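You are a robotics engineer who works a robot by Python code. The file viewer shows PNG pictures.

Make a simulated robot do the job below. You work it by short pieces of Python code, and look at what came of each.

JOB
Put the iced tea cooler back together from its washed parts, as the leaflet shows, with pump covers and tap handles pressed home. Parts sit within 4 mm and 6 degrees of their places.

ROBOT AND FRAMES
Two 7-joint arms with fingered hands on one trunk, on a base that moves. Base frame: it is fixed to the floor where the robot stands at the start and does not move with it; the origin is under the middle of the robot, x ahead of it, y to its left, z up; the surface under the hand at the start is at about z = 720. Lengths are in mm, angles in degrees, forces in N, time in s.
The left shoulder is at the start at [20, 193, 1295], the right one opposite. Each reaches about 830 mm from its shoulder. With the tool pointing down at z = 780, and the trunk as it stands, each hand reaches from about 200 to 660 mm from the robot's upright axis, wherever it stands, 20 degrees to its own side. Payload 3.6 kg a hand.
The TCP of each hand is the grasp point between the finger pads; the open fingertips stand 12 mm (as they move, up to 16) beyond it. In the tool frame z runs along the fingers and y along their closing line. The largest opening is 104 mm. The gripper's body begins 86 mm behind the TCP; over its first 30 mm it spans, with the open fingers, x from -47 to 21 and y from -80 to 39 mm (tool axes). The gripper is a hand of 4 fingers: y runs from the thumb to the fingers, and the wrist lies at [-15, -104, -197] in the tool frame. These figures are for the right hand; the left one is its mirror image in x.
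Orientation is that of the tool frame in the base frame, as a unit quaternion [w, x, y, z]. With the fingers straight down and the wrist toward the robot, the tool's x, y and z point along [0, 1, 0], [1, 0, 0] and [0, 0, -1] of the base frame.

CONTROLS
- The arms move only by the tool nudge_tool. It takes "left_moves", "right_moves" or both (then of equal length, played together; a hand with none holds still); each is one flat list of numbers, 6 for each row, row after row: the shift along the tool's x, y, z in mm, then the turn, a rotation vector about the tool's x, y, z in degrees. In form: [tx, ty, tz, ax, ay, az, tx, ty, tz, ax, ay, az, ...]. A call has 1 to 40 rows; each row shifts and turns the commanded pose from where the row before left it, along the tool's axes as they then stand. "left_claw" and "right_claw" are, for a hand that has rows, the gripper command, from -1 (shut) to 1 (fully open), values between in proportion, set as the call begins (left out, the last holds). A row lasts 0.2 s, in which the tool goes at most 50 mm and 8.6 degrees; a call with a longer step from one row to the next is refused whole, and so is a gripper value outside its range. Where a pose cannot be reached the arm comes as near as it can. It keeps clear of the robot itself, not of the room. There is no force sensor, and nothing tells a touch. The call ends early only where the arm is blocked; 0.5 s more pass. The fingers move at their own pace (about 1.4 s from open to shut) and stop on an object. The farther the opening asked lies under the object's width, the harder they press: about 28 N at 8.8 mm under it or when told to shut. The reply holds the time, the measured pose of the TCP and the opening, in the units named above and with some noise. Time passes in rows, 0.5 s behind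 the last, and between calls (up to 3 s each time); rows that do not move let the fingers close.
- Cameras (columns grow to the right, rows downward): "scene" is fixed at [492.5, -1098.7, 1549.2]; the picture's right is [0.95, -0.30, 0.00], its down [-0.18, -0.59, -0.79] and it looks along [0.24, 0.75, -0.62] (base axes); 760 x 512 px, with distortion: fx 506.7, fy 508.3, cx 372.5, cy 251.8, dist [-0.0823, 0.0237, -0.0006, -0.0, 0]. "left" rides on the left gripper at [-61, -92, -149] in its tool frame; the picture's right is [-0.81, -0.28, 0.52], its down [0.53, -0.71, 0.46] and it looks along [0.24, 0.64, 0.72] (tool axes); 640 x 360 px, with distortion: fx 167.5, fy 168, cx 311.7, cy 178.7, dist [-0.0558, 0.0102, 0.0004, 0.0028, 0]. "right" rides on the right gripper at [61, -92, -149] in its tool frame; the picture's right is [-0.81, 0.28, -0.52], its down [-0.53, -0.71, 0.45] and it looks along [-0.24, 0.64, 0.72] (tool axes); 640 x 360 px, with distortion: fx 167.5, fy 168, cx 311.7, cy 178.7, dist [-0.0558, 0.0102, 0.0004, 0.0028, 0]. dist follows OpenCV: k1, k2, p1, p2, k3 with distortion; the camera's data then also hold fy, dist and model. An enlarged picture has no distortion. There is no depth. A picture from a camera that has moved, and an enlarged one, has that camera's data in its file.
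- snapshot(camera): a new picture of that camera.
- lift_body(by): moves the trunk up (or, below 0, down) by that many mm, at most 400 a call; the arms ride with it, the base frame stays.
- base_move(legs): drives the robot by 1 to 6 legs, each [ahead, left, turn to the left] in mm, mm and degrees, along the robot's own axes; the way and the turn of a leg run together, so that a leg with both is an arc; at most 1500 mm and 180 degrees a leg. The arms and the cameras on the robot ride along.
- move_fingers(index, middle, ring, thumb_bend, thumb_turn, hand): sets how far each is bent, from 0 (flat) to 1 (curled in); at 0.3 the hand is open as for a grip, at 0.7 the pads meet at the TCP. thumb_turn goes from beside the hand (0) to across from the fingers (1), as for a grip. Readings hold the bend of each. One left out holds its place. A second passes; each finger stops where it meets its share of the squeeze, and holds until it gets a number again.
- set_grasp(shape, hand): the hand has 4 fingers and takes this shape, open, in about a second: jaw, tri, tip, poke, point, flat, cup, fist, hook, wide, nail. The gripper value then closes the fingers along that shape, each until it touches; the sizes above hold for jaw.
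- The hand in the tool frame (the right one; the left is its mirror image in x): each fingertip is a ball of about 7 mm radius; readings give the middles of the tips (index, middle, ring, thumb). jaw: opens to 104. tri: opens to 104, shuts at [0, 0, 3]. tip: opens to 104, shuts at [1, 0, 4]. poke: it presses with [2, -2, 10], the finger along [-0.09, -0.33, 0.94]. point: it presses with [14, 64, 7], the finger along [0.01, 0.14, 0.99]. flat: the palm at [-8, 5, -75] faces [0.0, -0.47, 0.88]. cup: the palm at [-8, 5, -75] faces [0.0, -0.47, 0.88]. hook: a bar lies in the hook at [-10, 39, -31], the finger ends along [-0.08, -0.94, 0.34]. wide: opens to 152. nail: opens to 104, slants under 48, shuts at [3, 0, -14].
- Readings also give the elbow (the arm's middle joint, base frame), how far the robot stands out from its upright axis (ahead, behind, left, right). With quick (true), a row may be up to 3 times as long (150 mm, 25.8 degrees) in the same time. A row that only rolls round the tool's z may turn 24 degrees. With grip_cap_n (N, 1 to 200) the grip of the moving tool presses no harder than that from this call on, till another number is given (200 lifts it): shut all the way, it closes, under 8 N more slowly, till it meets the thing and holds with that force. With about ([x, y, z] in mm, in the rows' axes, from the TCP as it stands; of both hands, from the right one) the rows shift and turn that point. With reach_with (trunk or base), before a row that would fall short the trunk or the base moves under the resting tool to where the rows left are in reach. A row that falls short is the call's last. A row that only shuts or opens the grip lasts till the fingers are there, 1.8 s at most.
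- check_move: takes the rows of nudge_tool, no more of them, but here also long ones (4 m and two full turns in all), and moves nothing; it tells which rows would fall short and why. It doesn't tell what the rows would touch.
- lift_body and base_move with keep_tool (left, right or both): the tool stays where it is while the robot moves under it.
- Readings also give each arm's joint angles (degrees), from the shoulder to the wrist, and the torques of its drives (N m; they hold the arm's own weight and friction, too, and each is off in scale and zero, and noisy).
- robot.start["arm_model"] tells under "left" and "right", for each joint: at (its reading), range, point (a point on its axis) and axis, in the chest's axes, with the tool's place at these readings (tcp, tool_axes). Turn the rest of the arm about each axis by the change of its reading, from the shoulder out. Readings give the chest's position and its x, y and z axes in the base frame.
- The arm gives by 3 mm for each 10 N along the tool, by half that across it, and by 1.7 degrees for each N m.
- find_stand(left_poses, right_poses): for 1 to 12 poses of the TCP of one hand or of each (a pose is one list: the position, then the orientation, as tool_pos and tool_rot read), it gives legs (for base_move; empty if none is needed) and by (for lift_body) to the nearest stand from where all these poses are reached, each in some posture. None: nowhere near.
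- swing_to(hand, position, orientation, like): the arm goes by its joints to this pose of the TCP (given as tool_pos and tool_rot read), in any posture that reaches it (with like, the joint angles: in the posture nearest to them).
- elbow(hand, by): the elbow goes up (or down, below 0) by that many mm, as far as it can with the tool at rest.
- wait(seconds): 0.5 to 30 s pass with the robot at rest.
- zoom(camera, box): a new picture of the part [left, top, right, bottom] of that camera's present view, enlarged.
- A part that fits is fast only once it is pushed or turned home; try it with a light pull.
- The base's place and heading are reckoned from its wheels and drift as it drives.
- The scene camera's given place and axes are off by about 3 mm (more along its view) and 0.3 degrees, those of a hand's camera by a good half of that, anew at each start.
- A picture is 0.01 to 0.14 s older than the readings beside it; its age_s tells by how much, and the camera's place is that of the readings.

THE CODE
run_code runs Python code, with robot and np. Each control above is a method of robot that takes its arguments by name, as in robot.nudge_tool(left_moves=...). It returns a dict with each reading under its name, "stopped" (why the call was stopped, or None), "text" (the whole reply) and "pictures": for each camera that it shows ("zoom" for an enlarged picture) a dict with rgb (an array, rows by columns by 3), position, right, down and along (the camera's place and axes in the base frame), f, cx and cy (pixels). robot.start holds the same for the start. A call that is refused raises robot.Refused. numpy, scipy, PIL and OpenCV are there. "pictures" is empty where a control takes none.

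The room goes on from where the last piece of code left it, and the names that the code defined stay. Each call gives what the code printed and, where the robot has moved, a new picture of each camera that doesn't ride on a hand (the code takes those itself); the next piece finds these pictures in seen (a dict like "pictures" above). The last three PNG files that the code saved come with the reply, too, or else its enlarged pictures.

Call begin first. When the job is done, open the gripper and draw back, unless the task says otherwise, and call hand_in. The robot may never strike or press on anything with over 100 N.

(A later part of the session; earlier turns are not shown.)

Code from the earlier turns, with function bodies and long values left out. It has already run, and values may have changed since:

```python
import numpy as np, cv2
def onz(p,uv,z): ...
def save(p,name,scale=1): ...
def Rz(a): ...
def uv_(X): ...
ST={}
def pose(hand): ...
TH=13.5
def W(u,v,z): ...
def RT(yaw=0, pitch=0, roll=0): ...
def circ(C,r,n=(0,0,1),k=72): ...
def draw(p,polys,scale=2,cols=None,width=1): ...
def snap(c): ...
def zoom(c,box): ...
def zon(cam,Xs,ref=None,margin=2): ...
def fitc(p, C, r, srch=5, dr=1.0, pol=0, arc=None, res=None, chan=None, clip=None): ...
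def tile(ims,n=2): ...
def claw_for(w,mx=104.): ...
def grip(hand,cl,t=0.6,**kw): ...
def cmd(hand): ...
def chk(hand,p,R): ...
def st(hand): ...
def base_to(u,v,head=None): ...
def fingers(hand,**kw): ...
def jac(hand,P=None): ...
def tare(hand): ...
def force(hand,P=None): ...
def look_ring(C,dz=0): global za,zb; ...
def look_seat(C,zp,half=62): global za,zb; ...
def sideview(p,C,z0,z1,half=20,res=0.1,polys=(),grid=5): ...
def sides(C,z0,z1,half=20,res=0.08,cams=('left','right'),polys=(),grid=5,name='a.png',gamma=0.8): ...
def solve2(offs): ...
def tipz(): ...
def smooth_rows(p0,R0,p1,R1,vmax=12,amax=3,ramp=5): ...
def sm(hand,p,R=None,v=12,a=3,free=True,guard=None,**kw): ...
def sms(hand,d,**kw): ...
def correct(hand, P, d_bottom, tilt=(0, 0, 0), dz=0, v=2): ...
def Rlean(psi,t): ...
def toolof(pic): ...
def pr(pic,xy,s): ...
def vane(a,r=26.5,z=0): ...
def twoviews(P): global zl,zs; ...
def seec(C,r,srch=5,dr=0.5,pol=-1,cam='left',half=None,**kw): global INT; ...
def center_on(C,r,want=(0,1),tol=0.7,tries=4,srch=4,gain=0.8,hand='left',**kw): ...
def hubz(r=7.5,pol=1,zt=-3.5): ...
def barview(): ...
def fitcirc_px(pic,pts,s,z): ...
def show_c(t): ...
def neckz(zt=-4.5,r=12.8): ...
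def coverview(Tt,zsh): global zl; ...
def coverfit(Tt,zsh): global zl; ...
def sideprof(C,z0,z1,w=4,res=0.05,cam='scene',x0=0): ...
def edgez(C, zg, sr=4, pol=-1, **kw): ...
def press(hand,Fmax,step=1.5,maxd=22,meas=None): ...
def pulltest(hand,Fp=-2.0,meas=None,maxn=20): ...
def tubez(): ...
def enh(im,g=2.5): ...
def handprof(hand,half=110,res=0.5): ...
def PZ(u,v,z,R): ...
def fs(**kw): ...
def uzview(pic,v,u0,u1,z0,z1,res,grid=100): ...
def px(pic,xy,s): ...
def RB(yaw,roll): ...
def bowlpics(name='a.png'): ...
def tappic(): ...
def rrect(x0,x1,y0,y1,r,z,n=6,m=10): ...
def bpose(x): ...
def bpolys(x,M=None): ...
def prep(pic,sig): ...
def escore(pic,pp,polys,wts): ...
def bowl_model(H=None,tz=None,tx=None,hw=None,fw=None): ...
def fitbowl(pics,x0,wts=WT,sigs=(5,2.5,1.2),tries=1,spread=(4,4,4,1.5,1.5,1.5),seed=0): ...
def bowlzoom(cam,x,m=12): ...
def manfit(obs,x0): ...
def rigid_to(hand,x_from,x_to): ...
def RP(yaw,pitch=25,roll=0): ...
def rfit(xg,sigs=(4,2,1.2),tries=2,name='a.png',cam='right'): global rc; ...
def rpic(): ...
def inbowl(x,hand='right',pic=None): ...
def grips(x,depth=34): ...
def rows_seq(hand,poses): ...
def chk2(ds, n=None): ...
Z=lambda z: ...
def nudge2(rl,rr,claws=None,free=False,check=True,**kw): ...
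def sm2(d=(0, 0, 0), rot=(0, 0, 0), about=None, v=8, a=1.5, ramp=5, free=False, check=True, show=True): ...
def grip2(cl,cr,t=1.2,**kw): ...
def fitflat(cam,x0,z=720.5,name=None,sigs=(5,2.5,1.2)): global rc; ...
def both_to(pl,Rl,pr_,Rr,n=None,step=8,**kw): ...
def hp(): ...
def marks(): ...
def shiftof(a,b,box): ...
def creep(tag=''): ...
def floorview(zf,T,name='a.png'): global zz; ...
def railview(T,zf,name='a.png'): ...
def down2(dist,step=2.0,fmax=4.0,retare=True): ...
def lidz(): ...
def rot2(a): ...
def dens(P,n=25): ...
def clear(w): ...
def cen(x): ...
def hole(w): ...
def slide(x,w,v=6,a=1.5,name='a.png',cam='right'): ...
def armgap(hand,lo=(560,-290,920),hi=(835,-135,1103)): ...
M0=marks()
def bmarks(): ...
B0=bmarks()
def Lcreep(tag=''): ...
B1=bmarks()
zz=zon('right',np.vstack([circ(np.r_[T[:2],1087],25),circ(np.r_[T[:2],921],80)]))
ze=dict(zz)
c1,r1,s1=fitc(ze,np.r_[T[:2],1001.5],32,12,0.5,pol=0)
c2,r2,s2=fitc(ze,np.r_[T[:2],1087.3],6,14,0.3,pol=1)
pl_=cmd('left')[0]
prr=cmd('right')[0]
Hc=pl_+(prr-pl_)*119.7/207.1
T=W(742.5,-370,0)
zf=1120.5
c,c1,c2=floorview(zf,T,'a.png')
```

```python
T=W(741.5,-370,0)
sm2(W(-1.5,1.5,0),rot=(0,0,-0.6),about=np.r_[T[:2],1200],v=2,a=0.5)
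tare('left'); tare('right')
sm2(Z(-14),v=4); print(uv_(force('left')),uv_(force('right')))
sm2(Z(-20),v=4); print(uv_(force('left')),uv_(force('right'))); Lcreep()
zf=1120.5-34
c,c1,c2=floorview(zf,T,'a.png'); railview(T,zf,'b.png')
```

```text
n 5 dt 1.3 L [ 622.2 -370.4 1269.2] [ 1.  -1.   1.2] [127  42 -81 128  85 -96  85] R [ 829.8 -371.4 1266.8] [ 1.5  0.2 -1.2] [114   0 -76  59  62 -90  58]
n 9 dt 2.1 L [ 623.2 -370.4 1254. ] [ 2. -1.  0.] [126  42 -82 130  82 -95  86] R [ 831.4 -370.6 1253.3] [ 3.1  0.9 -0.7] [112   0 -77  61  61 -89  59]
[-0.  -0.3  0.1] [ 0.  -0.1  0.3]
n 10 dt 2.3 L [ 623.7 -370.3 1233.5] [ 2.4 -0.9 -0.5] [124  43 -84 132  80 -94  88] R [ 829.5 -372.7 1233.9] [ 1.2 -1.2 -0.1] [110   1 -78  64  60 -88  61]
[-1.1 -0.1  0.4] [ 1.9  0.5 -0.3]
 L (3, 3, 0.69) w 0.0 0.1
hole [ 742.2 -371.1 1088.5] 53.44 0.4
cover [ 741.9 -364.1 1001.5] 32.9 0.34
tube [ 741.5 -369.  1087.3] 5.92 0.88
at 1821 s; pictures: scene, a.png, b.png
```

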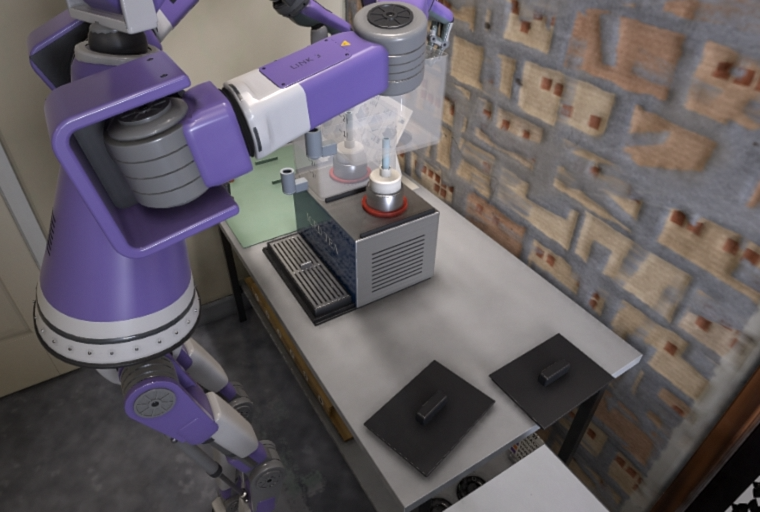

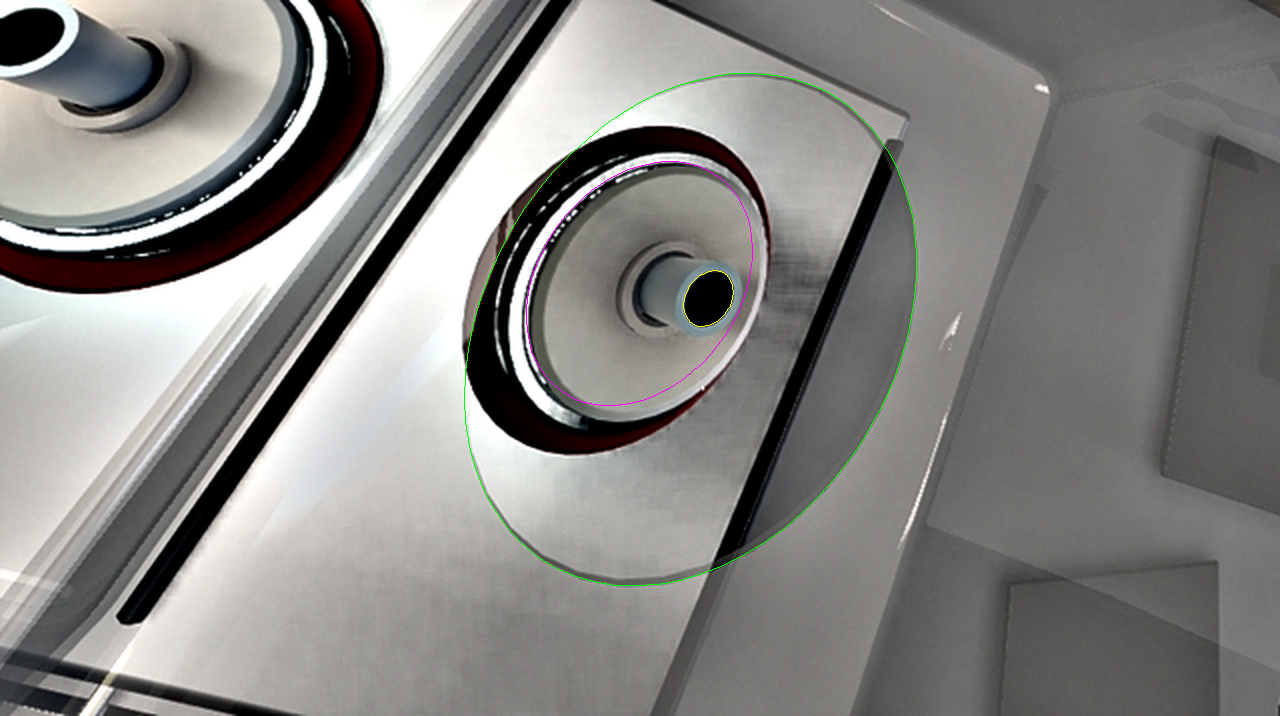

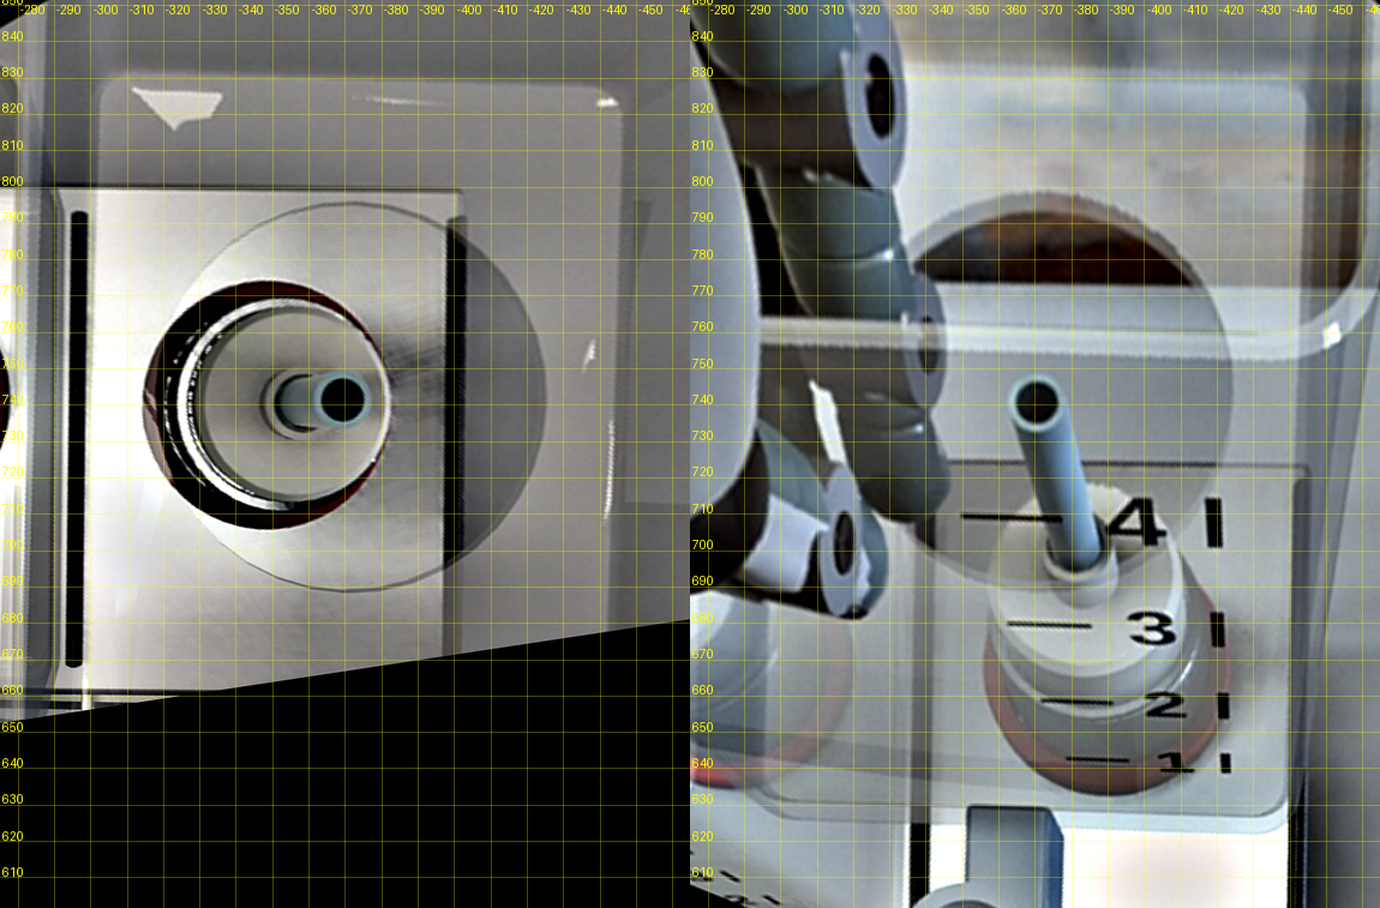

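```python
sm2(W(-0.9,1.6,0),rot=(0,0,0.9),about=np.r_[T[:2],1200],v=2,a=0.5)
tare('left'); tare('right')
sm2(Z(-70),v=6); print(uv_(force('left')),uv_(force('right'))); armgap('left')
sm2(Z(-72),v=6); print(uv_(force('left')),uv_(force('right'))); armgap('left'); Lcreep()
zf=1120.5-34-142
c,c1,c2=floorview(zf,T,'a.png'); railview(T,zf,'b.png')
```

```text
n 6 dt 1.4 L [ 620.9 -370.2 1233.7] [ 0.6 -0.5 -0.3] [124  42 -84 132  80 -95  89] R [ 829.2 -367.4 1232.8] [ 1.8  1.2 -1.2] [110   1 -77  64  60 -88  60]
n 17 dt 3.9 L [ 621.4 -369.8 1164.2] [ 1.1 -0.1  0.2] [116  43 -90 137  68 -91  94] R [ 829.5 -368.4 1163. ] [ 2.1  0.2 -1. ] [104   3 -81  69  56 -84  65]
[-0.5 -0.1 -0.6] [ 2.2 -0.  -1.5]
elbow [ 510.  -65. 1363.] wrist [ 517. -355. 1361.] gap to bowl 1 / tap [278, 380]
n 17 dt 3.8 L [ 621.3 -370.5 1093.3] [ 0.9 -0.8  1.3] [108  43 -98 139  54 -88  99] R [ 828.9 -367.8 1092.1] [1.4 0.9 0.1] [ 97   4 -85  70  50 -79  69]
[ 1.2 -0.3 -2.9] [ 1.5 -0.2 -0.7]
elbow [ 519.  -68. 1319.] wrist [ 517. -355. 1290.] gap to bowl 1 / tap [218, 319]
 L (2, 6, 0.67) w 0.0 0.7
hole [ 740.5 -369.   946.5] 52.71 0.39
cover [ 741.9 -362.2 1001.5] 32.1 0.38
tube [ 742.7 -369.2 1087.3] 5.87 0.96
at 1830 s; pictures: scene, a.png, b.png
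```

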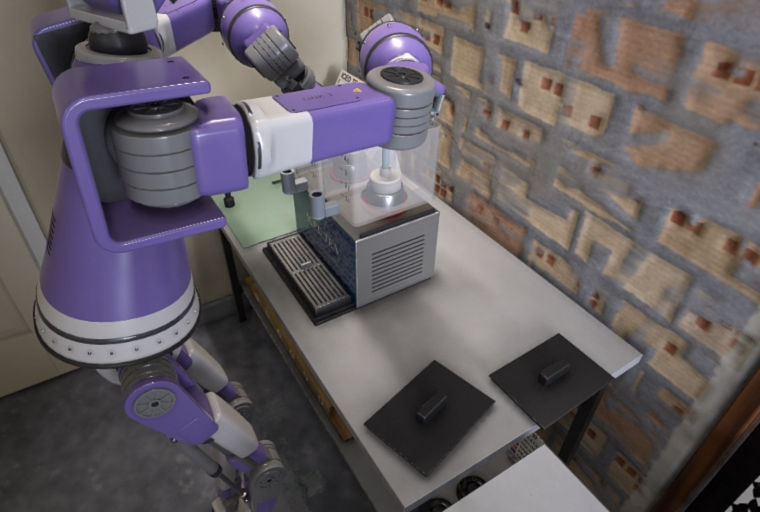

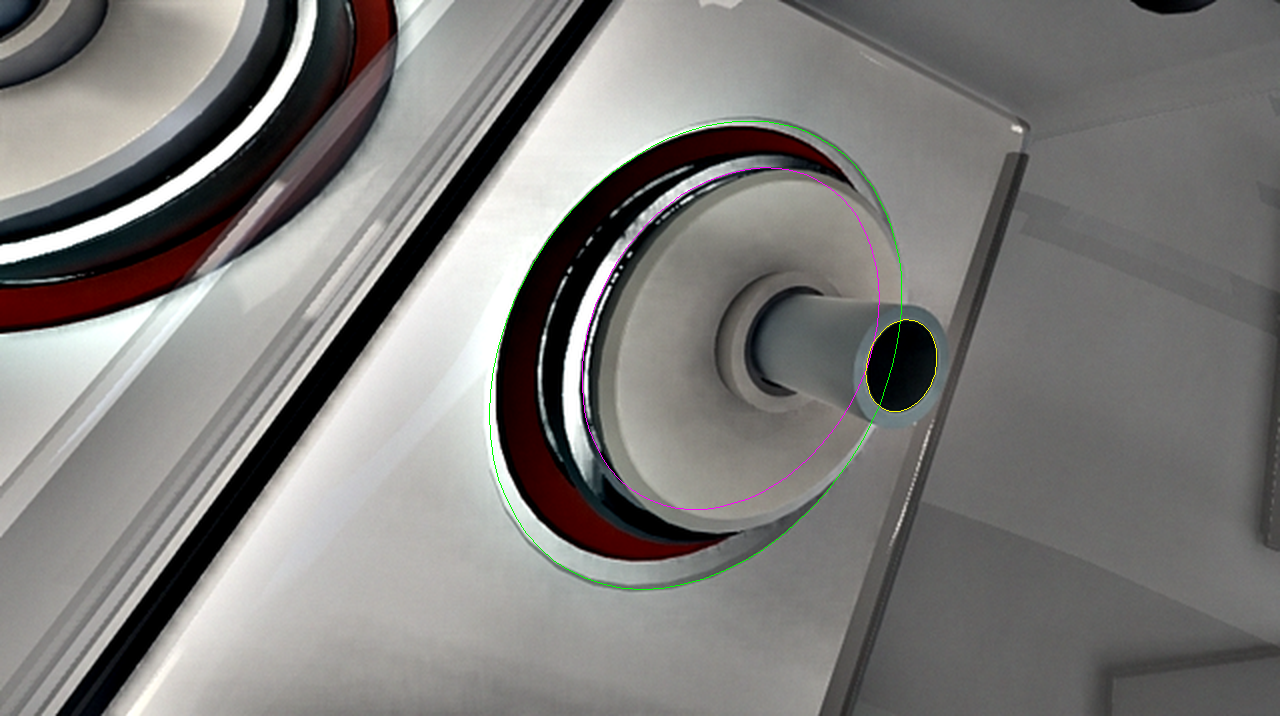

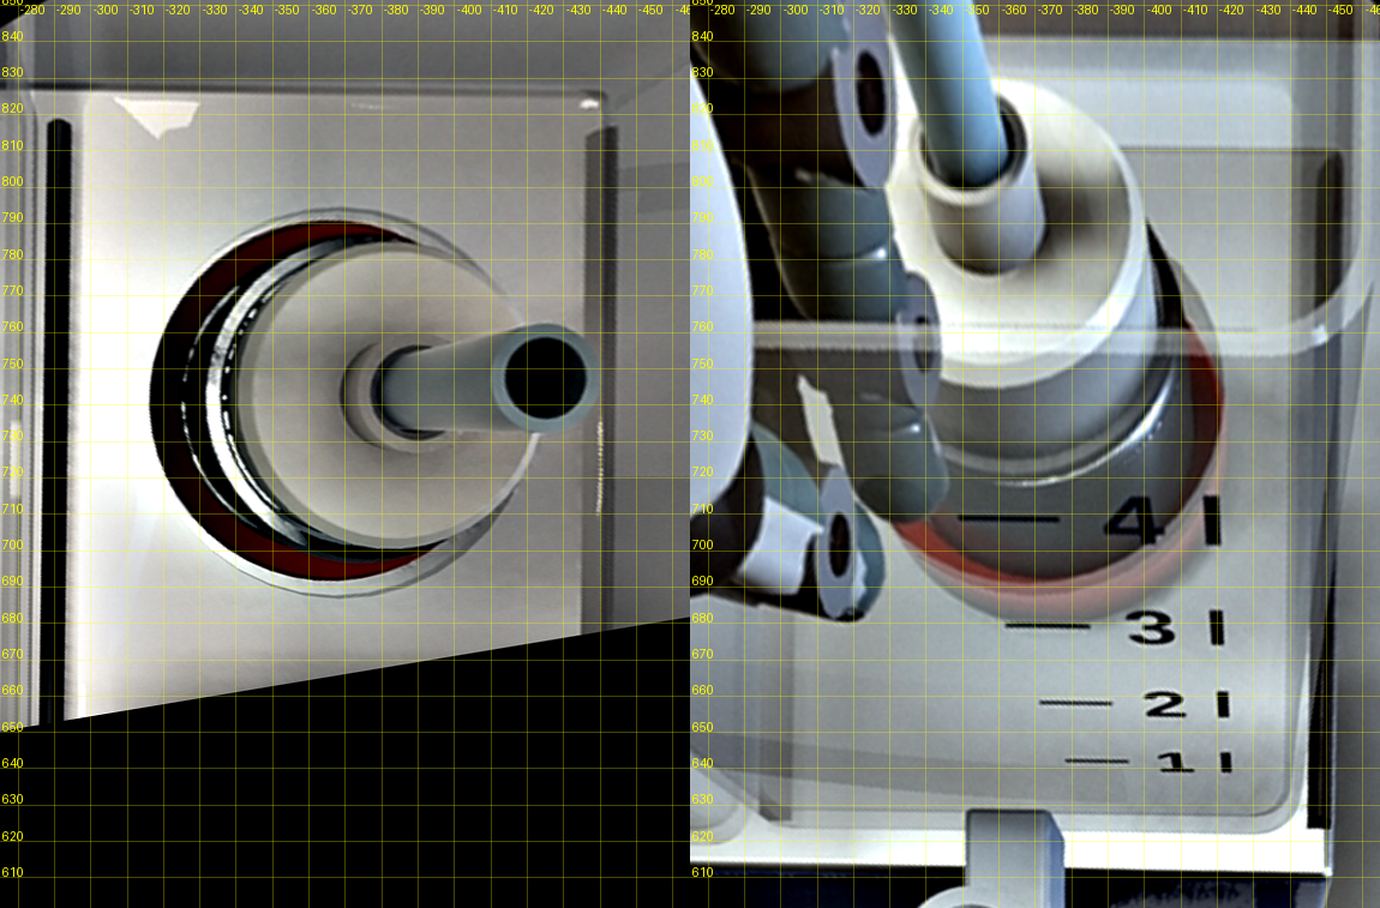

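```python
sm2(W(0.8,-0.5,-6),v=2)
down2(22,step=2)
st('left'); st('right'); Lcreep()
railview(T,922,'b.png')
```

```text
n 8 dt 1.9 L [ 622.2 -370.3 1086.8] [ 1.  -0.1  0.8] [107  42 -99 139  52 -88  99] R [ 828.7 -369.9 1085.3] [ 0.4 -0.8 -0.7] [ 97   4 -85  70  50 -78  69]
 cmd 1084.0 zL 1085.4 zR 1084.6 [0.4 0.3 0.5] [-1.3  0.1  1.2]
 cmd 1082.0 zL 1082.7 zR 1081.9 [2.4 0.4 0.6] [-3.3  0.1  0.3]
 cmd 1080.0 zL 1082.6 zR 1080.8 [0.1 0.5 1.9] [-1.3  0.1 -0.3]
 cmd 1078.0 zL 1078.6 zR 1077.4 [0.8 0.5 0.8] [-1.7  0.1  1.2]
 cmd 1076.0 zL 1077.5 zR 1076.5 [ 0.3  0.  -0.2] [-0.1 -0.  -0. ]
 cmd 1074.0 zL 1076.6 zR 1074.0 [ 1.2  0.6 -0.1] [-1.2 -0.5  0.8]
 cmd 1072.0 zL 1073.6 zR 1071.5 [ 2.4 -0.  -1.3] [-1.3 -0.2 -0.3]
 cmd 1070.0 zL 1070.5 zR 1070.4 [ 2.8  0.4 -0.2] [-2.2 -0.1  0.6]
 cmd 1068.0 zL 1070.3 zR 1070.5 [3.2 1.  4.7] [-2.5 -0.1  1. ]
 cmd 1066.0 zL 1070.1 zR 1070.0 [1.  1.7 8.4] [-1.2 -0.3  4.6]
left [ 623.5 -371.9 1070.1] err [ 2.4 -1.7  4.1] [-0.3 -0.2  0. ] w 0.0 q [ 105   42 -101  138   48  -88  100] elb [ 519  -67 1310]
right [ 829.4 -369.5 1070. ] err [ 1.1 -0.4  4. ] [-0.1  0.1 -0.5] w 0.7 q [ 95   4 -86  70  48 -77  70] elb [ 580 -634 1263]
 L (3, 6, 0.68) w 0.0 0.7
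at 1838 s; pictures: scene, b.png
```

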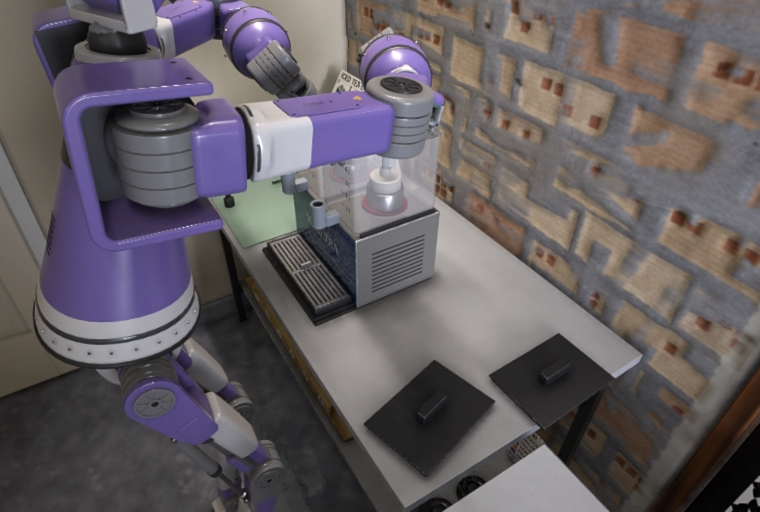

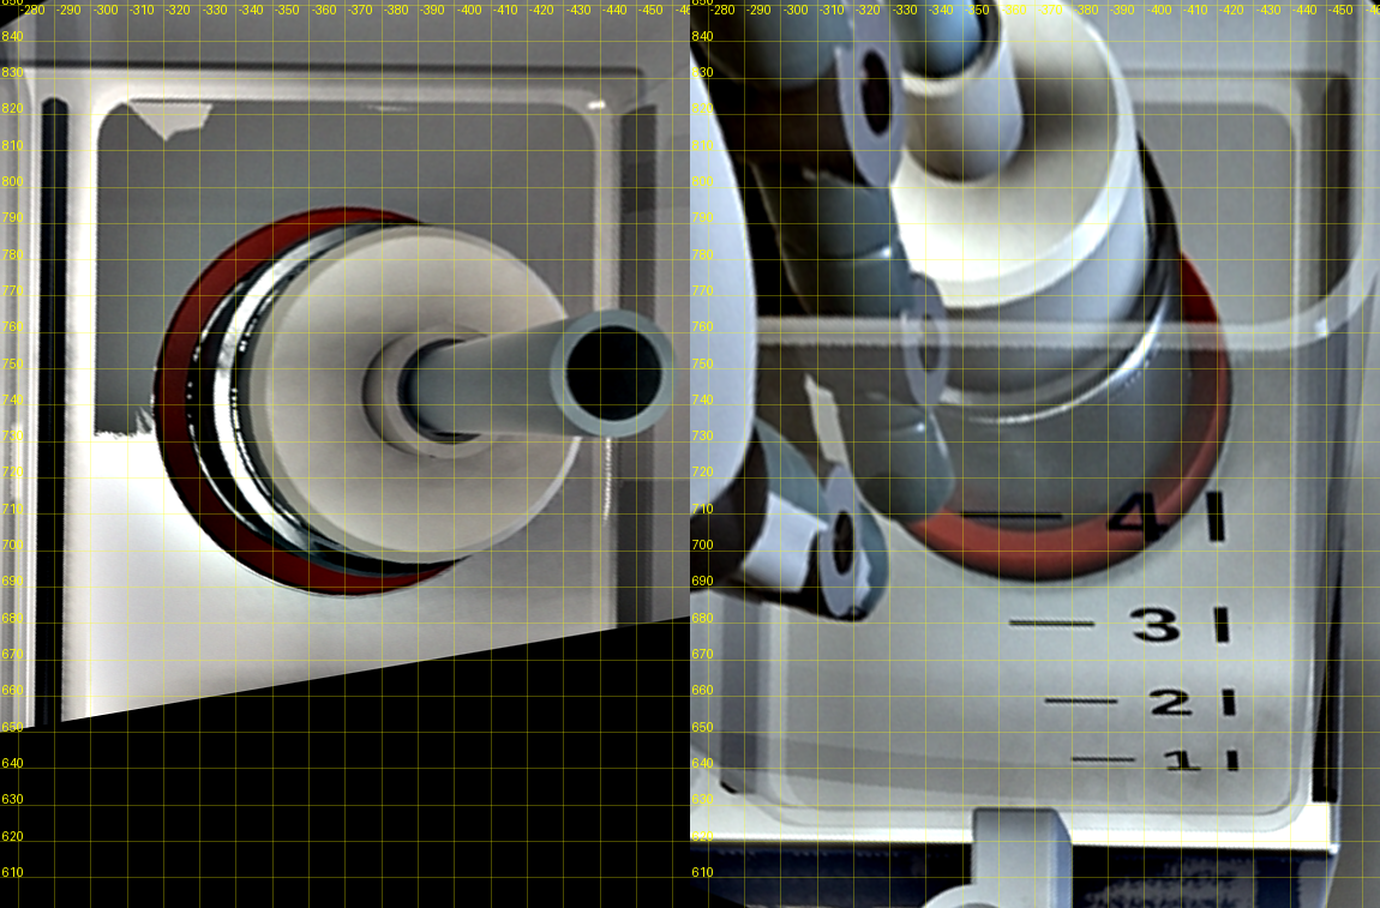

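```python
sm2(Z(2),v=2); grip2(claw_for(14),claw_for(14),t=0.8); sm2(Z(4),v=2); grip2(claw_for(44),claw_for(44))
sm2(Z(85),v=9); st('left'); st('right')
a=snap('left'); b=snap('right'); save(tile([enh(a['rgb'],1.3),enh(b['rgb'],1.3)],1),'a.png',1.5)
z=zoom('scene',[260,80,460,300]); save(z['rgb'],'b.png',1.5)
```

```text
n 5 dt 1.0 L [ 622.8 -370.5 1071.5] [ 1.7 -0.3  3.5] [ 105   42 -100  138   49  -88  100] R [ 828.7 -368.3 1069.2] [0.5 0.8 1.2] [ 95   4 -86  70  48 -77  70]
L 13.1 [[-9.2, 13.4, 3.9], [9.3, 14.6, 4.4], [25.0, -7.3, -54.4], [-0.1, -14.7, 2.6]] 
R 15.3 [[8.3, 12.5, 4.1], [-9.8, 14.3, 3.0], [-24.4, -6.8, -56.9], [-0.5, -14.0, 3.6]]
n 7 dt 1.8 L [ 621.3 -367.4 1072.2] [0.1 2.8 0.2] [ 105   43 -100  139   49  -88   99] R [ 828.2 -367.6 1071.2] [-0.1  1.5 -0.8] [ 95   4 -86  70  49 -77  70]
L 42.3 [[-8.9, 28.5, 4.6], [8.8, 29.4, 4.0], [25.0, -7.3, -54.4], [0.3, -30.1, 2.6]] 
R 44.9 [[9.4, 29.2, 4.1], [-8.7, 29.1, 3.3], [-24.7, -6.6, -55.0], [-0.5, -30.2, 2.5]]
n 15 dt 3.4 L [ 622.3 -372.1 1159. ] [ 1.2 -1.9  2. ] [117  43 -92 138  67 -91  95] R [ 829.1 -368.2 1156.8] [ 0.9  0.9 -0.2] [103   3 -81  70  55 -84  66]
left [ 622.3 -372.1 1159. ] err [ 1.2 -1.9  2. ] [-0.1  0.1 -0.1] w 42.3 q [117  43 -92 138  67 -91  95] elb [ 512  -66 1361]
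right [ 829.1 -368.2 1156.8] err [ 0.9  0.9 -0.2] [-0.1  0.2 -0.5] w 44.9 q [103   3 -81  70  55 -84  66] elb [ 583 -633 1311]
at 1849 s; pictures: scene, a.png, b.png
```

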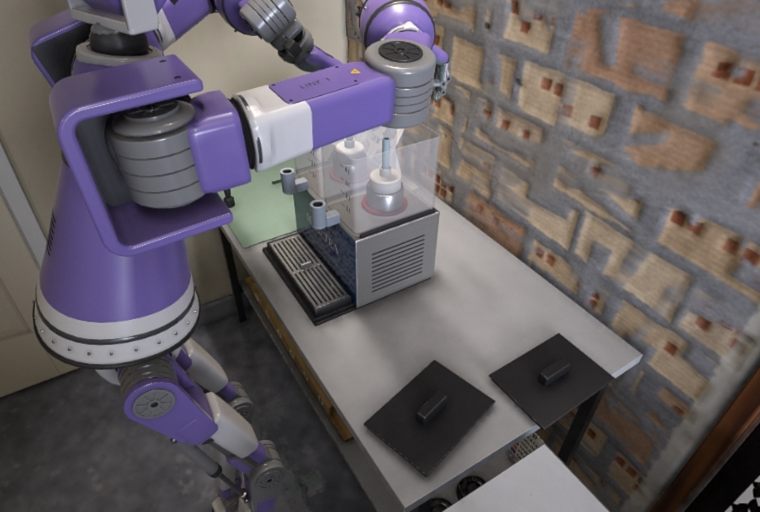

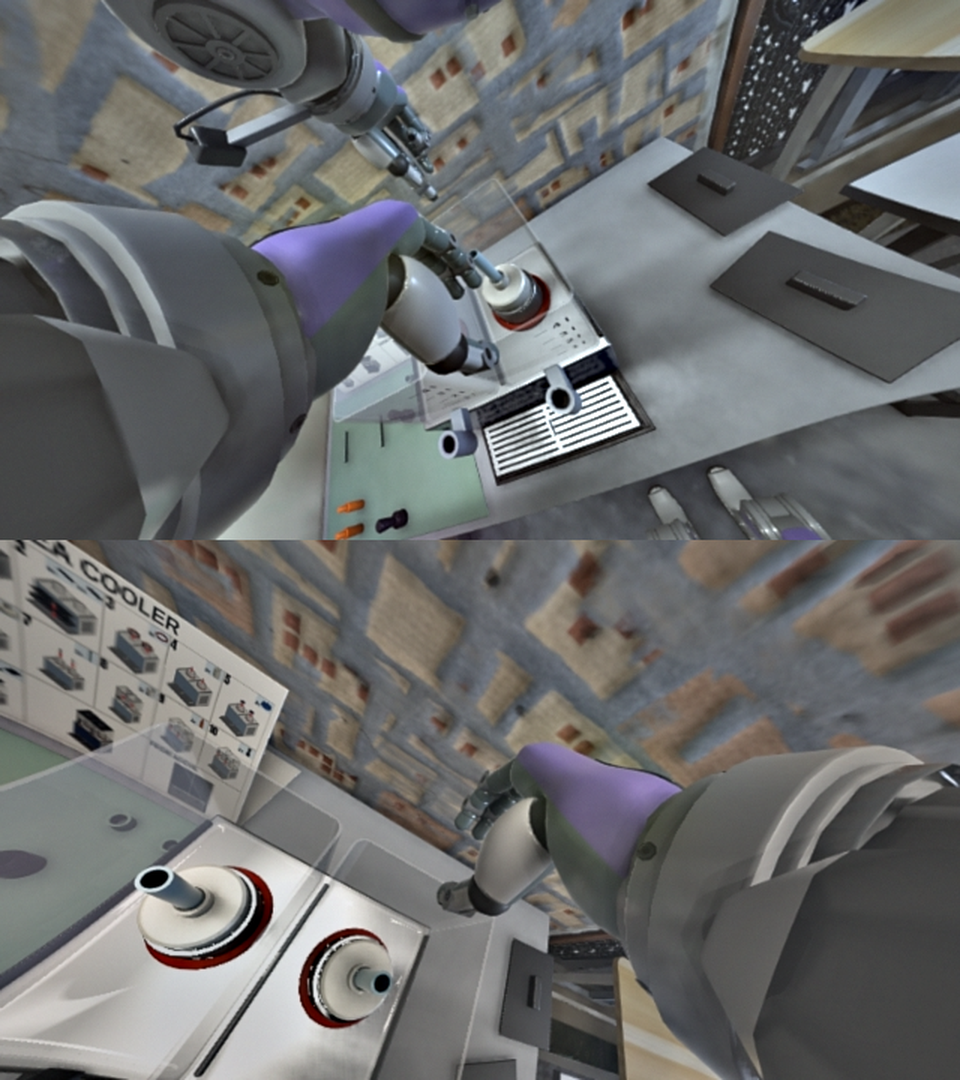

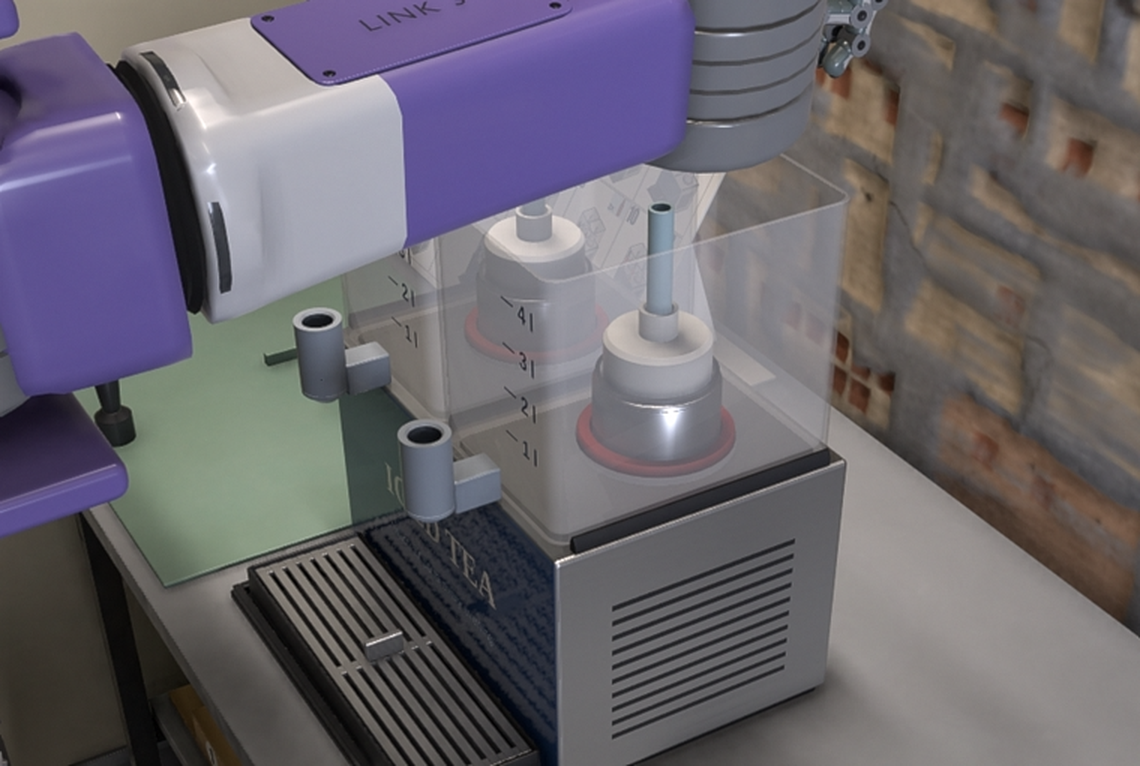

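```python
TAP=[W(577,-208,982),W(577,-368.5,982)]
ims=[]
for i in (0,1):
    zz=zon('left',circ(TAP[i],28)); c,r_,s=fitc(zz,TAP[i],10.7,8,1.5,pol=1); c3,r3,s3=fitc(zz,c,16,1.5,0.8,pol=0); print('tap',i,uv_(c),round(r_,2),round(s,2),uv_(c3),round(r3,2)); TAP[i]=c; ims.append(draw(zz,[circ(c,r_),circ(c3,r3)],1))
save(tile(ims,2),'a.png')
z=zoom('right',[80,70,200,190]); save(z['rgb'],'b.png',1.6)
def ahead(hand):
    x,y,a=ST['robot x, y, heading']; d=Rz(a)[:,0]; return ST['stands out'][0]-(pose(hand)[0]-np.array([x,y,0]))@d
for w in (44,24,10):
    grip('right',claw_for(w),0.6); print(w,round(ahead('right'),1))
```

```text
tap 0 [ 579.9 -209.1  982. ] 10.31 0.94 [ 580.1 -208.1  982. ] 15.93
tap 1 [ 576.4 -369.3  982. ] 11.93 0.41 [ 576.5 -369.3  982. ] 15.98
grip 44.9 [[9.4, 29.2, 4.1], [-8.7, 29.1, 3.3], [-24.7, -6.6, -55.0], [-0.5, -30.2, 2.5]]
44 66.1
grip 24.6 [[8.8, 19.1, 4.3], [-9.0, 19.4, 3.4], [-25.4, -6.8, -55.2], [-0.1, -20.6, 2.4]]
24 59.1
grip 10.6 [[9.3, 12.0, 3.7], [-9.0, 11.7, 4.1], [-25.1, -7.0, -54.9], [0.0, -12.1, 1.7]]
10 53.1
at 1853 s; pictures: scene, a.png, b.png
```

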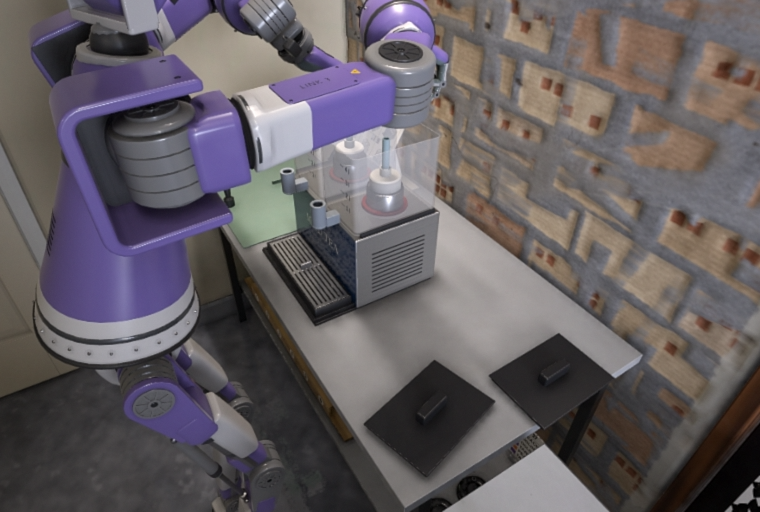

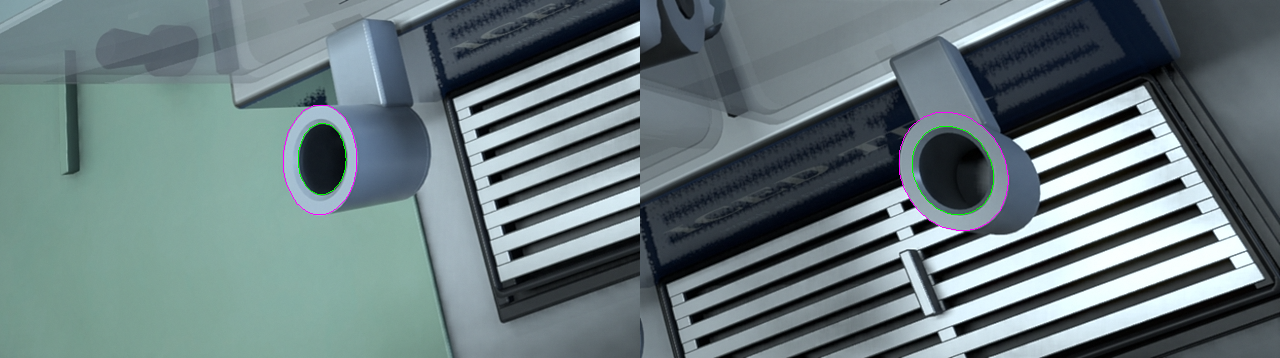

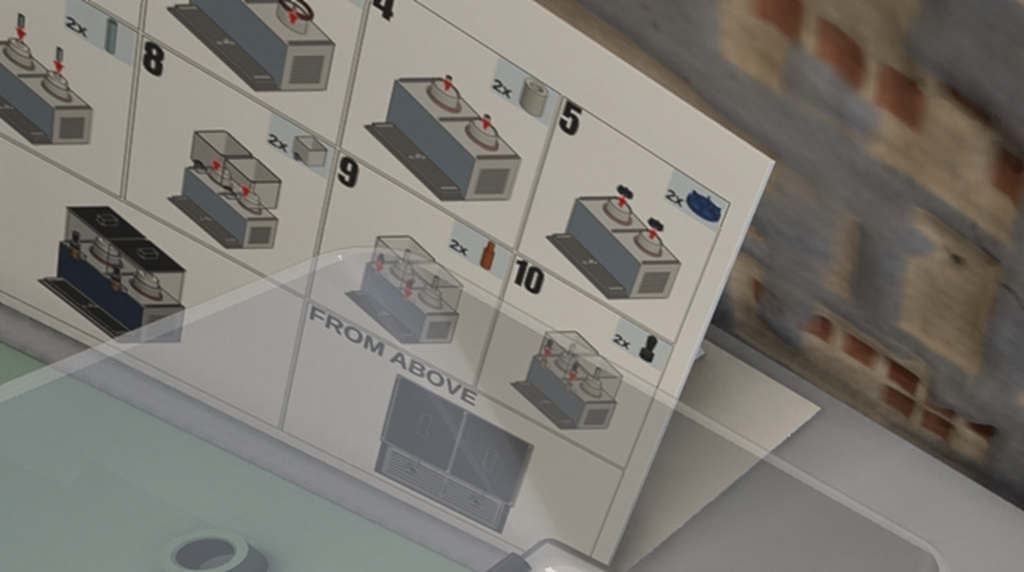

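```python
sm('right',W(780,-560,1190),RT(20),v=18,a=4); sm('right',W(700,-800,1190),RT(30),v=20,a=4); st('right')
for p_,R_ in [(W(660,-300,1185),RT(-15)),(W(670,-130,1185),RT(-10))]:
    t=chk('left',p_,R_)
    if 'every row' not in t: print(t[:300]); break
    sm('left',p_,R_,v=18,a=4); st('left')
print(ST['stands out'])
```

```text
right [ 699.2 -800.1 1191.7] err [-0.6 -0.1  1.4] [-0.1  0.1 -0. ] w 11.2 q [ 94  80 -65 103  97 -71  -7] elb [ 352 -945 1301]
left [ 660.4 -301.7 1186.5] err [ 0.4 -1.5  1.3] [ 0.1 -0.1  0. ] w 42.3 q [116  61 -88 130  74 -75  58] elb [ 442    1 1344]
left [ 671.1 -131.1 1185.8] err [ 1.  -1.   0.7] [-0.2  0.1 -0.1] w 42.3 q [112  83 -84 119  83 -70  28] elb [ 333   51 1314]
[500.0, 260.0, 565.0, 559.0]
at 1867 s; pictures: scene
```

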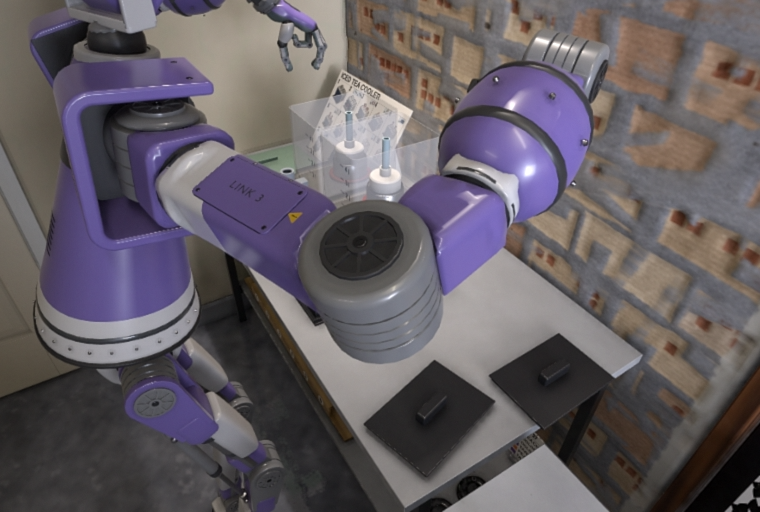

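```python
base_to(175,-145); print(ST['stopped'],ST['stands out']); st('left'); st('right')
print(chk('left',W(520,250,880),RT(0)))
print(chk('right',W(600,-600,1000),RT(70)))
```

```text
base [ 172.2 -139.3] 13.5
None [500.0, 260.0, 565.0, 558.0]
left [ 593.9  179.5 1186.1] err [ 1.  -1.   0.7] [-0.2  0.1 -0.1] w 42.3 q [112  83 -84 119  82 -70  28] elb [ 255  357 1315]
right [ 618.9 -490.3 1191.1] err [-0.7 -0.1  1.4] [-0.2  0.1 -0. ] w 11.2 q [ 94  80 -65 103  97 -71  -7] elb [ 271 -635 1300]
every row is in reach
left fingertips at the last pose, as now bent (base frame): [[477.0, 361.0, 877.0], [473.0, 378.0, 876.0], [435.0, 385.0, 936.0], [418.0, 356.0, 878.0]]
every row is in reach
right fingertips at the last pose, as now bent (base frame): [[715.0, -431.0, 998.0], [733.0, -433.0, 998.0], [747.0, -454.0, 1057.0], [721.0, -456.0, 999.0]]
at 1870 s; pictures: scene
```

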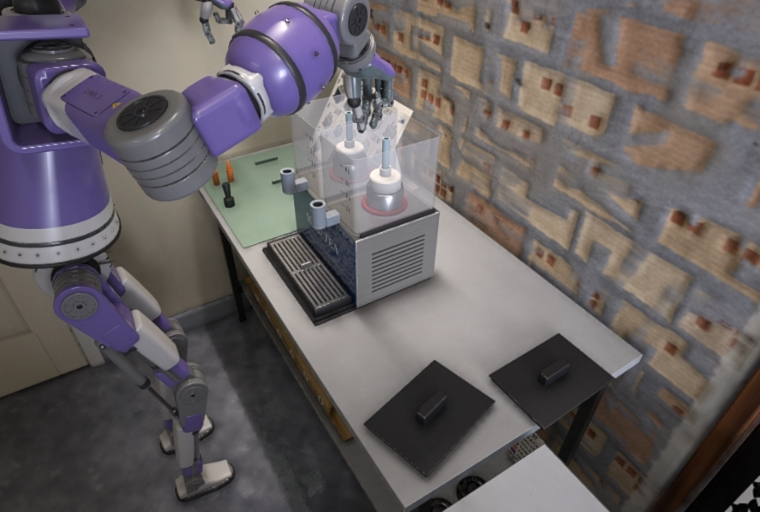

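```python
ROBS=(W(480,-520,950),RT(42,38))
print(np.round(Rz(-TH)@ROBS[1],2))
for p_,R_ in [(W(560,-620,1080),RT(38,15)),ROBS]:
    t=chk('right',p_,R_)
    if 'every row' not in t: print(t[:300]); break
    sm('right',p_,R_,v=18,a=4); st('right')
sm('left',W(540,250,870),RT(0),v=20); st('left')
a=snap('left'); b=snap('right'); save(tile([a['rgb'],b['rgb']],1),'a.png',1.5)
z=zon('left',np.array([W(u,v,zz_) for u in (495,580) for v in (255,295) for zz_ in (725,795)]),a); save(z['rgb'],'b.png',1.8)
```

```text
[[-0.7  0.6  0.5]
 [ 0.7  0.5  0.4]
 [ 0.   0.6 -0.8]]
right [ 557.4 -620.  1082. ] err [-2.  -0.   1.5] [ 0.   0.1 -0. ] w 11.2 q [ 81  98 -83  88 144 -50 -73] elb [ 179 -645 1307]
right [ 479.2 -521.6  951.7] err [-0.7 -1.3  1.4] [-0.2  0.2  0.2] w 11.2 q [ 157  140 -147   96  126  -62  -90] elb [  81 -545 1095]
left [539.7 248.1 871.2] err [-0.2 -1.5  0.9] [-0.3  0.3 -0.1] w 42.7 q [  73   84 -106  109   21  -26   73] elb [ 241  359 1261]
at 1884 s; pictures: scene, a.png, b.png
```

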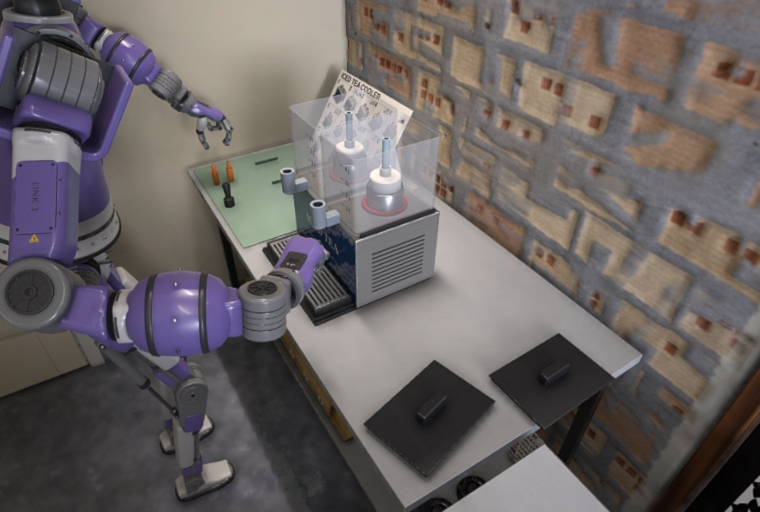

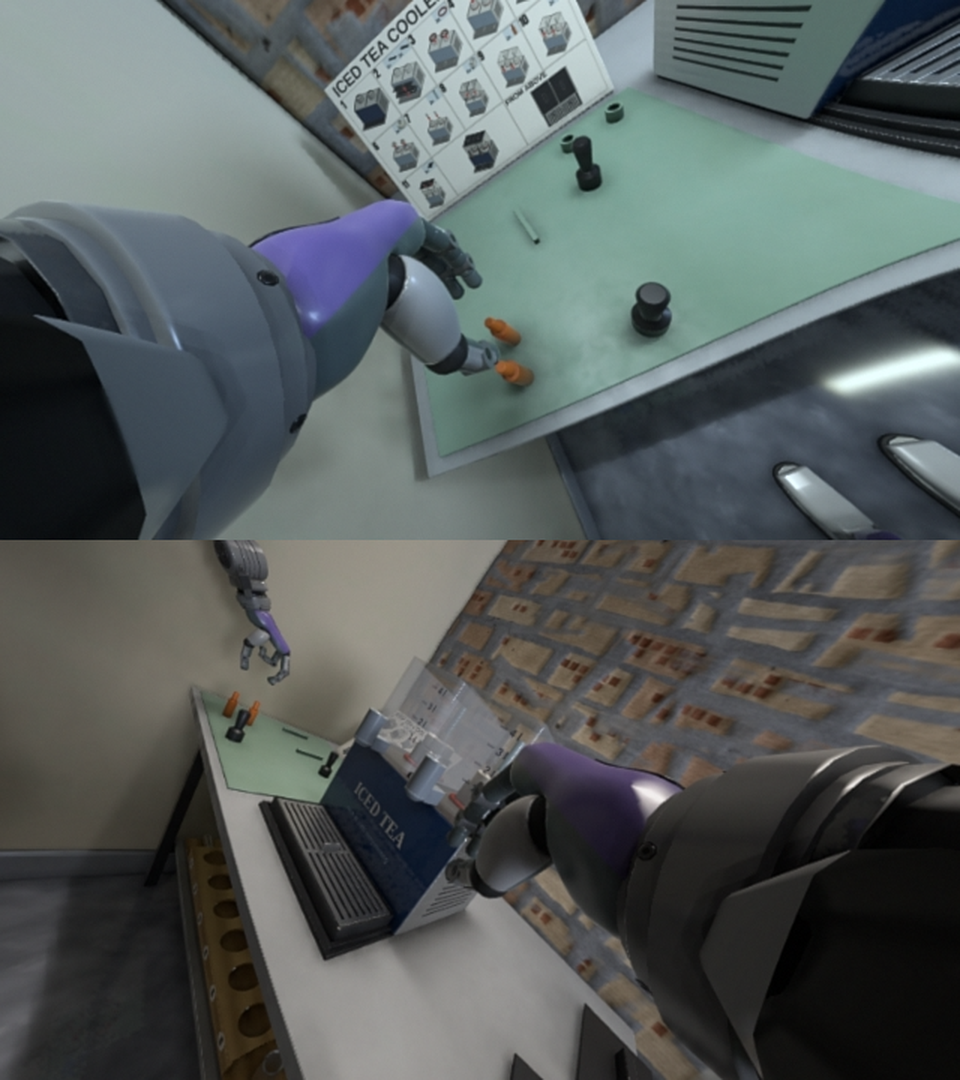

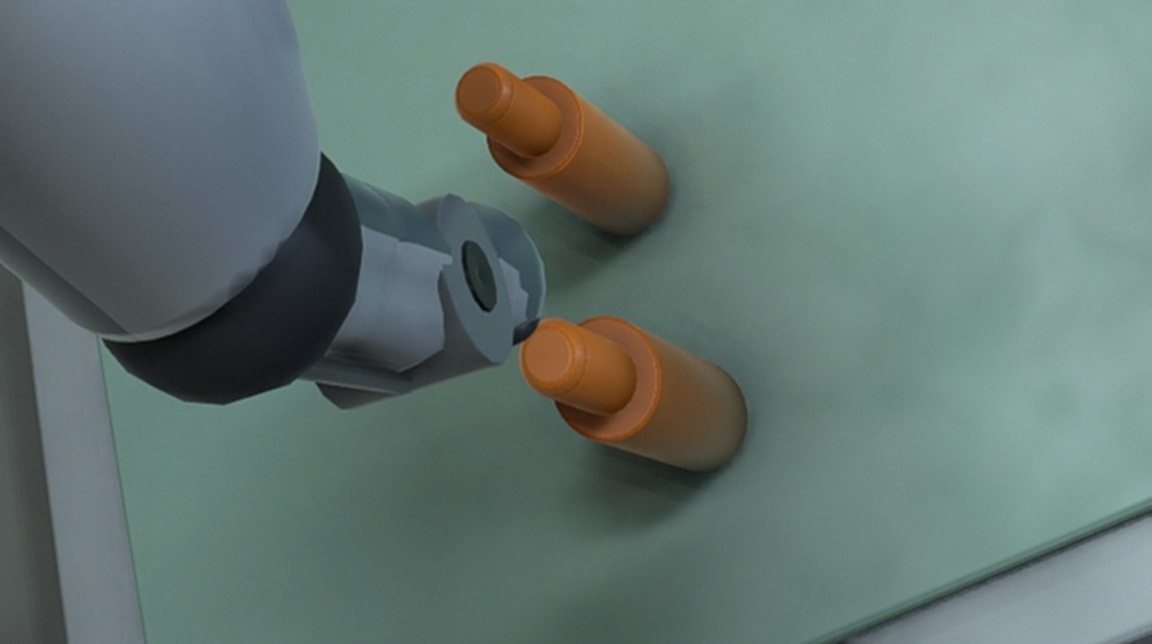

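```python
zA=z
pa=uv_(onz(zA,(482/1.8,94/1.8),792.5)); pb=uv_(onz(zA,(548/1.8,357/1.8),792.5)); print(pa,pb)
PA=W(*pa); PB=W(*pb)
sides(PA,720,800,half=20,res=0.12,cams=('left','right','scene'),name='a.png')
sides(PB,720,800,half=20,res=0.12,cams=('left','right','scene'),name='b.png')
```

```text
[569.4 263.8 792.5] [523.2 269.9 792.5]
at 1884 s; pictures: a.png, b.png
```

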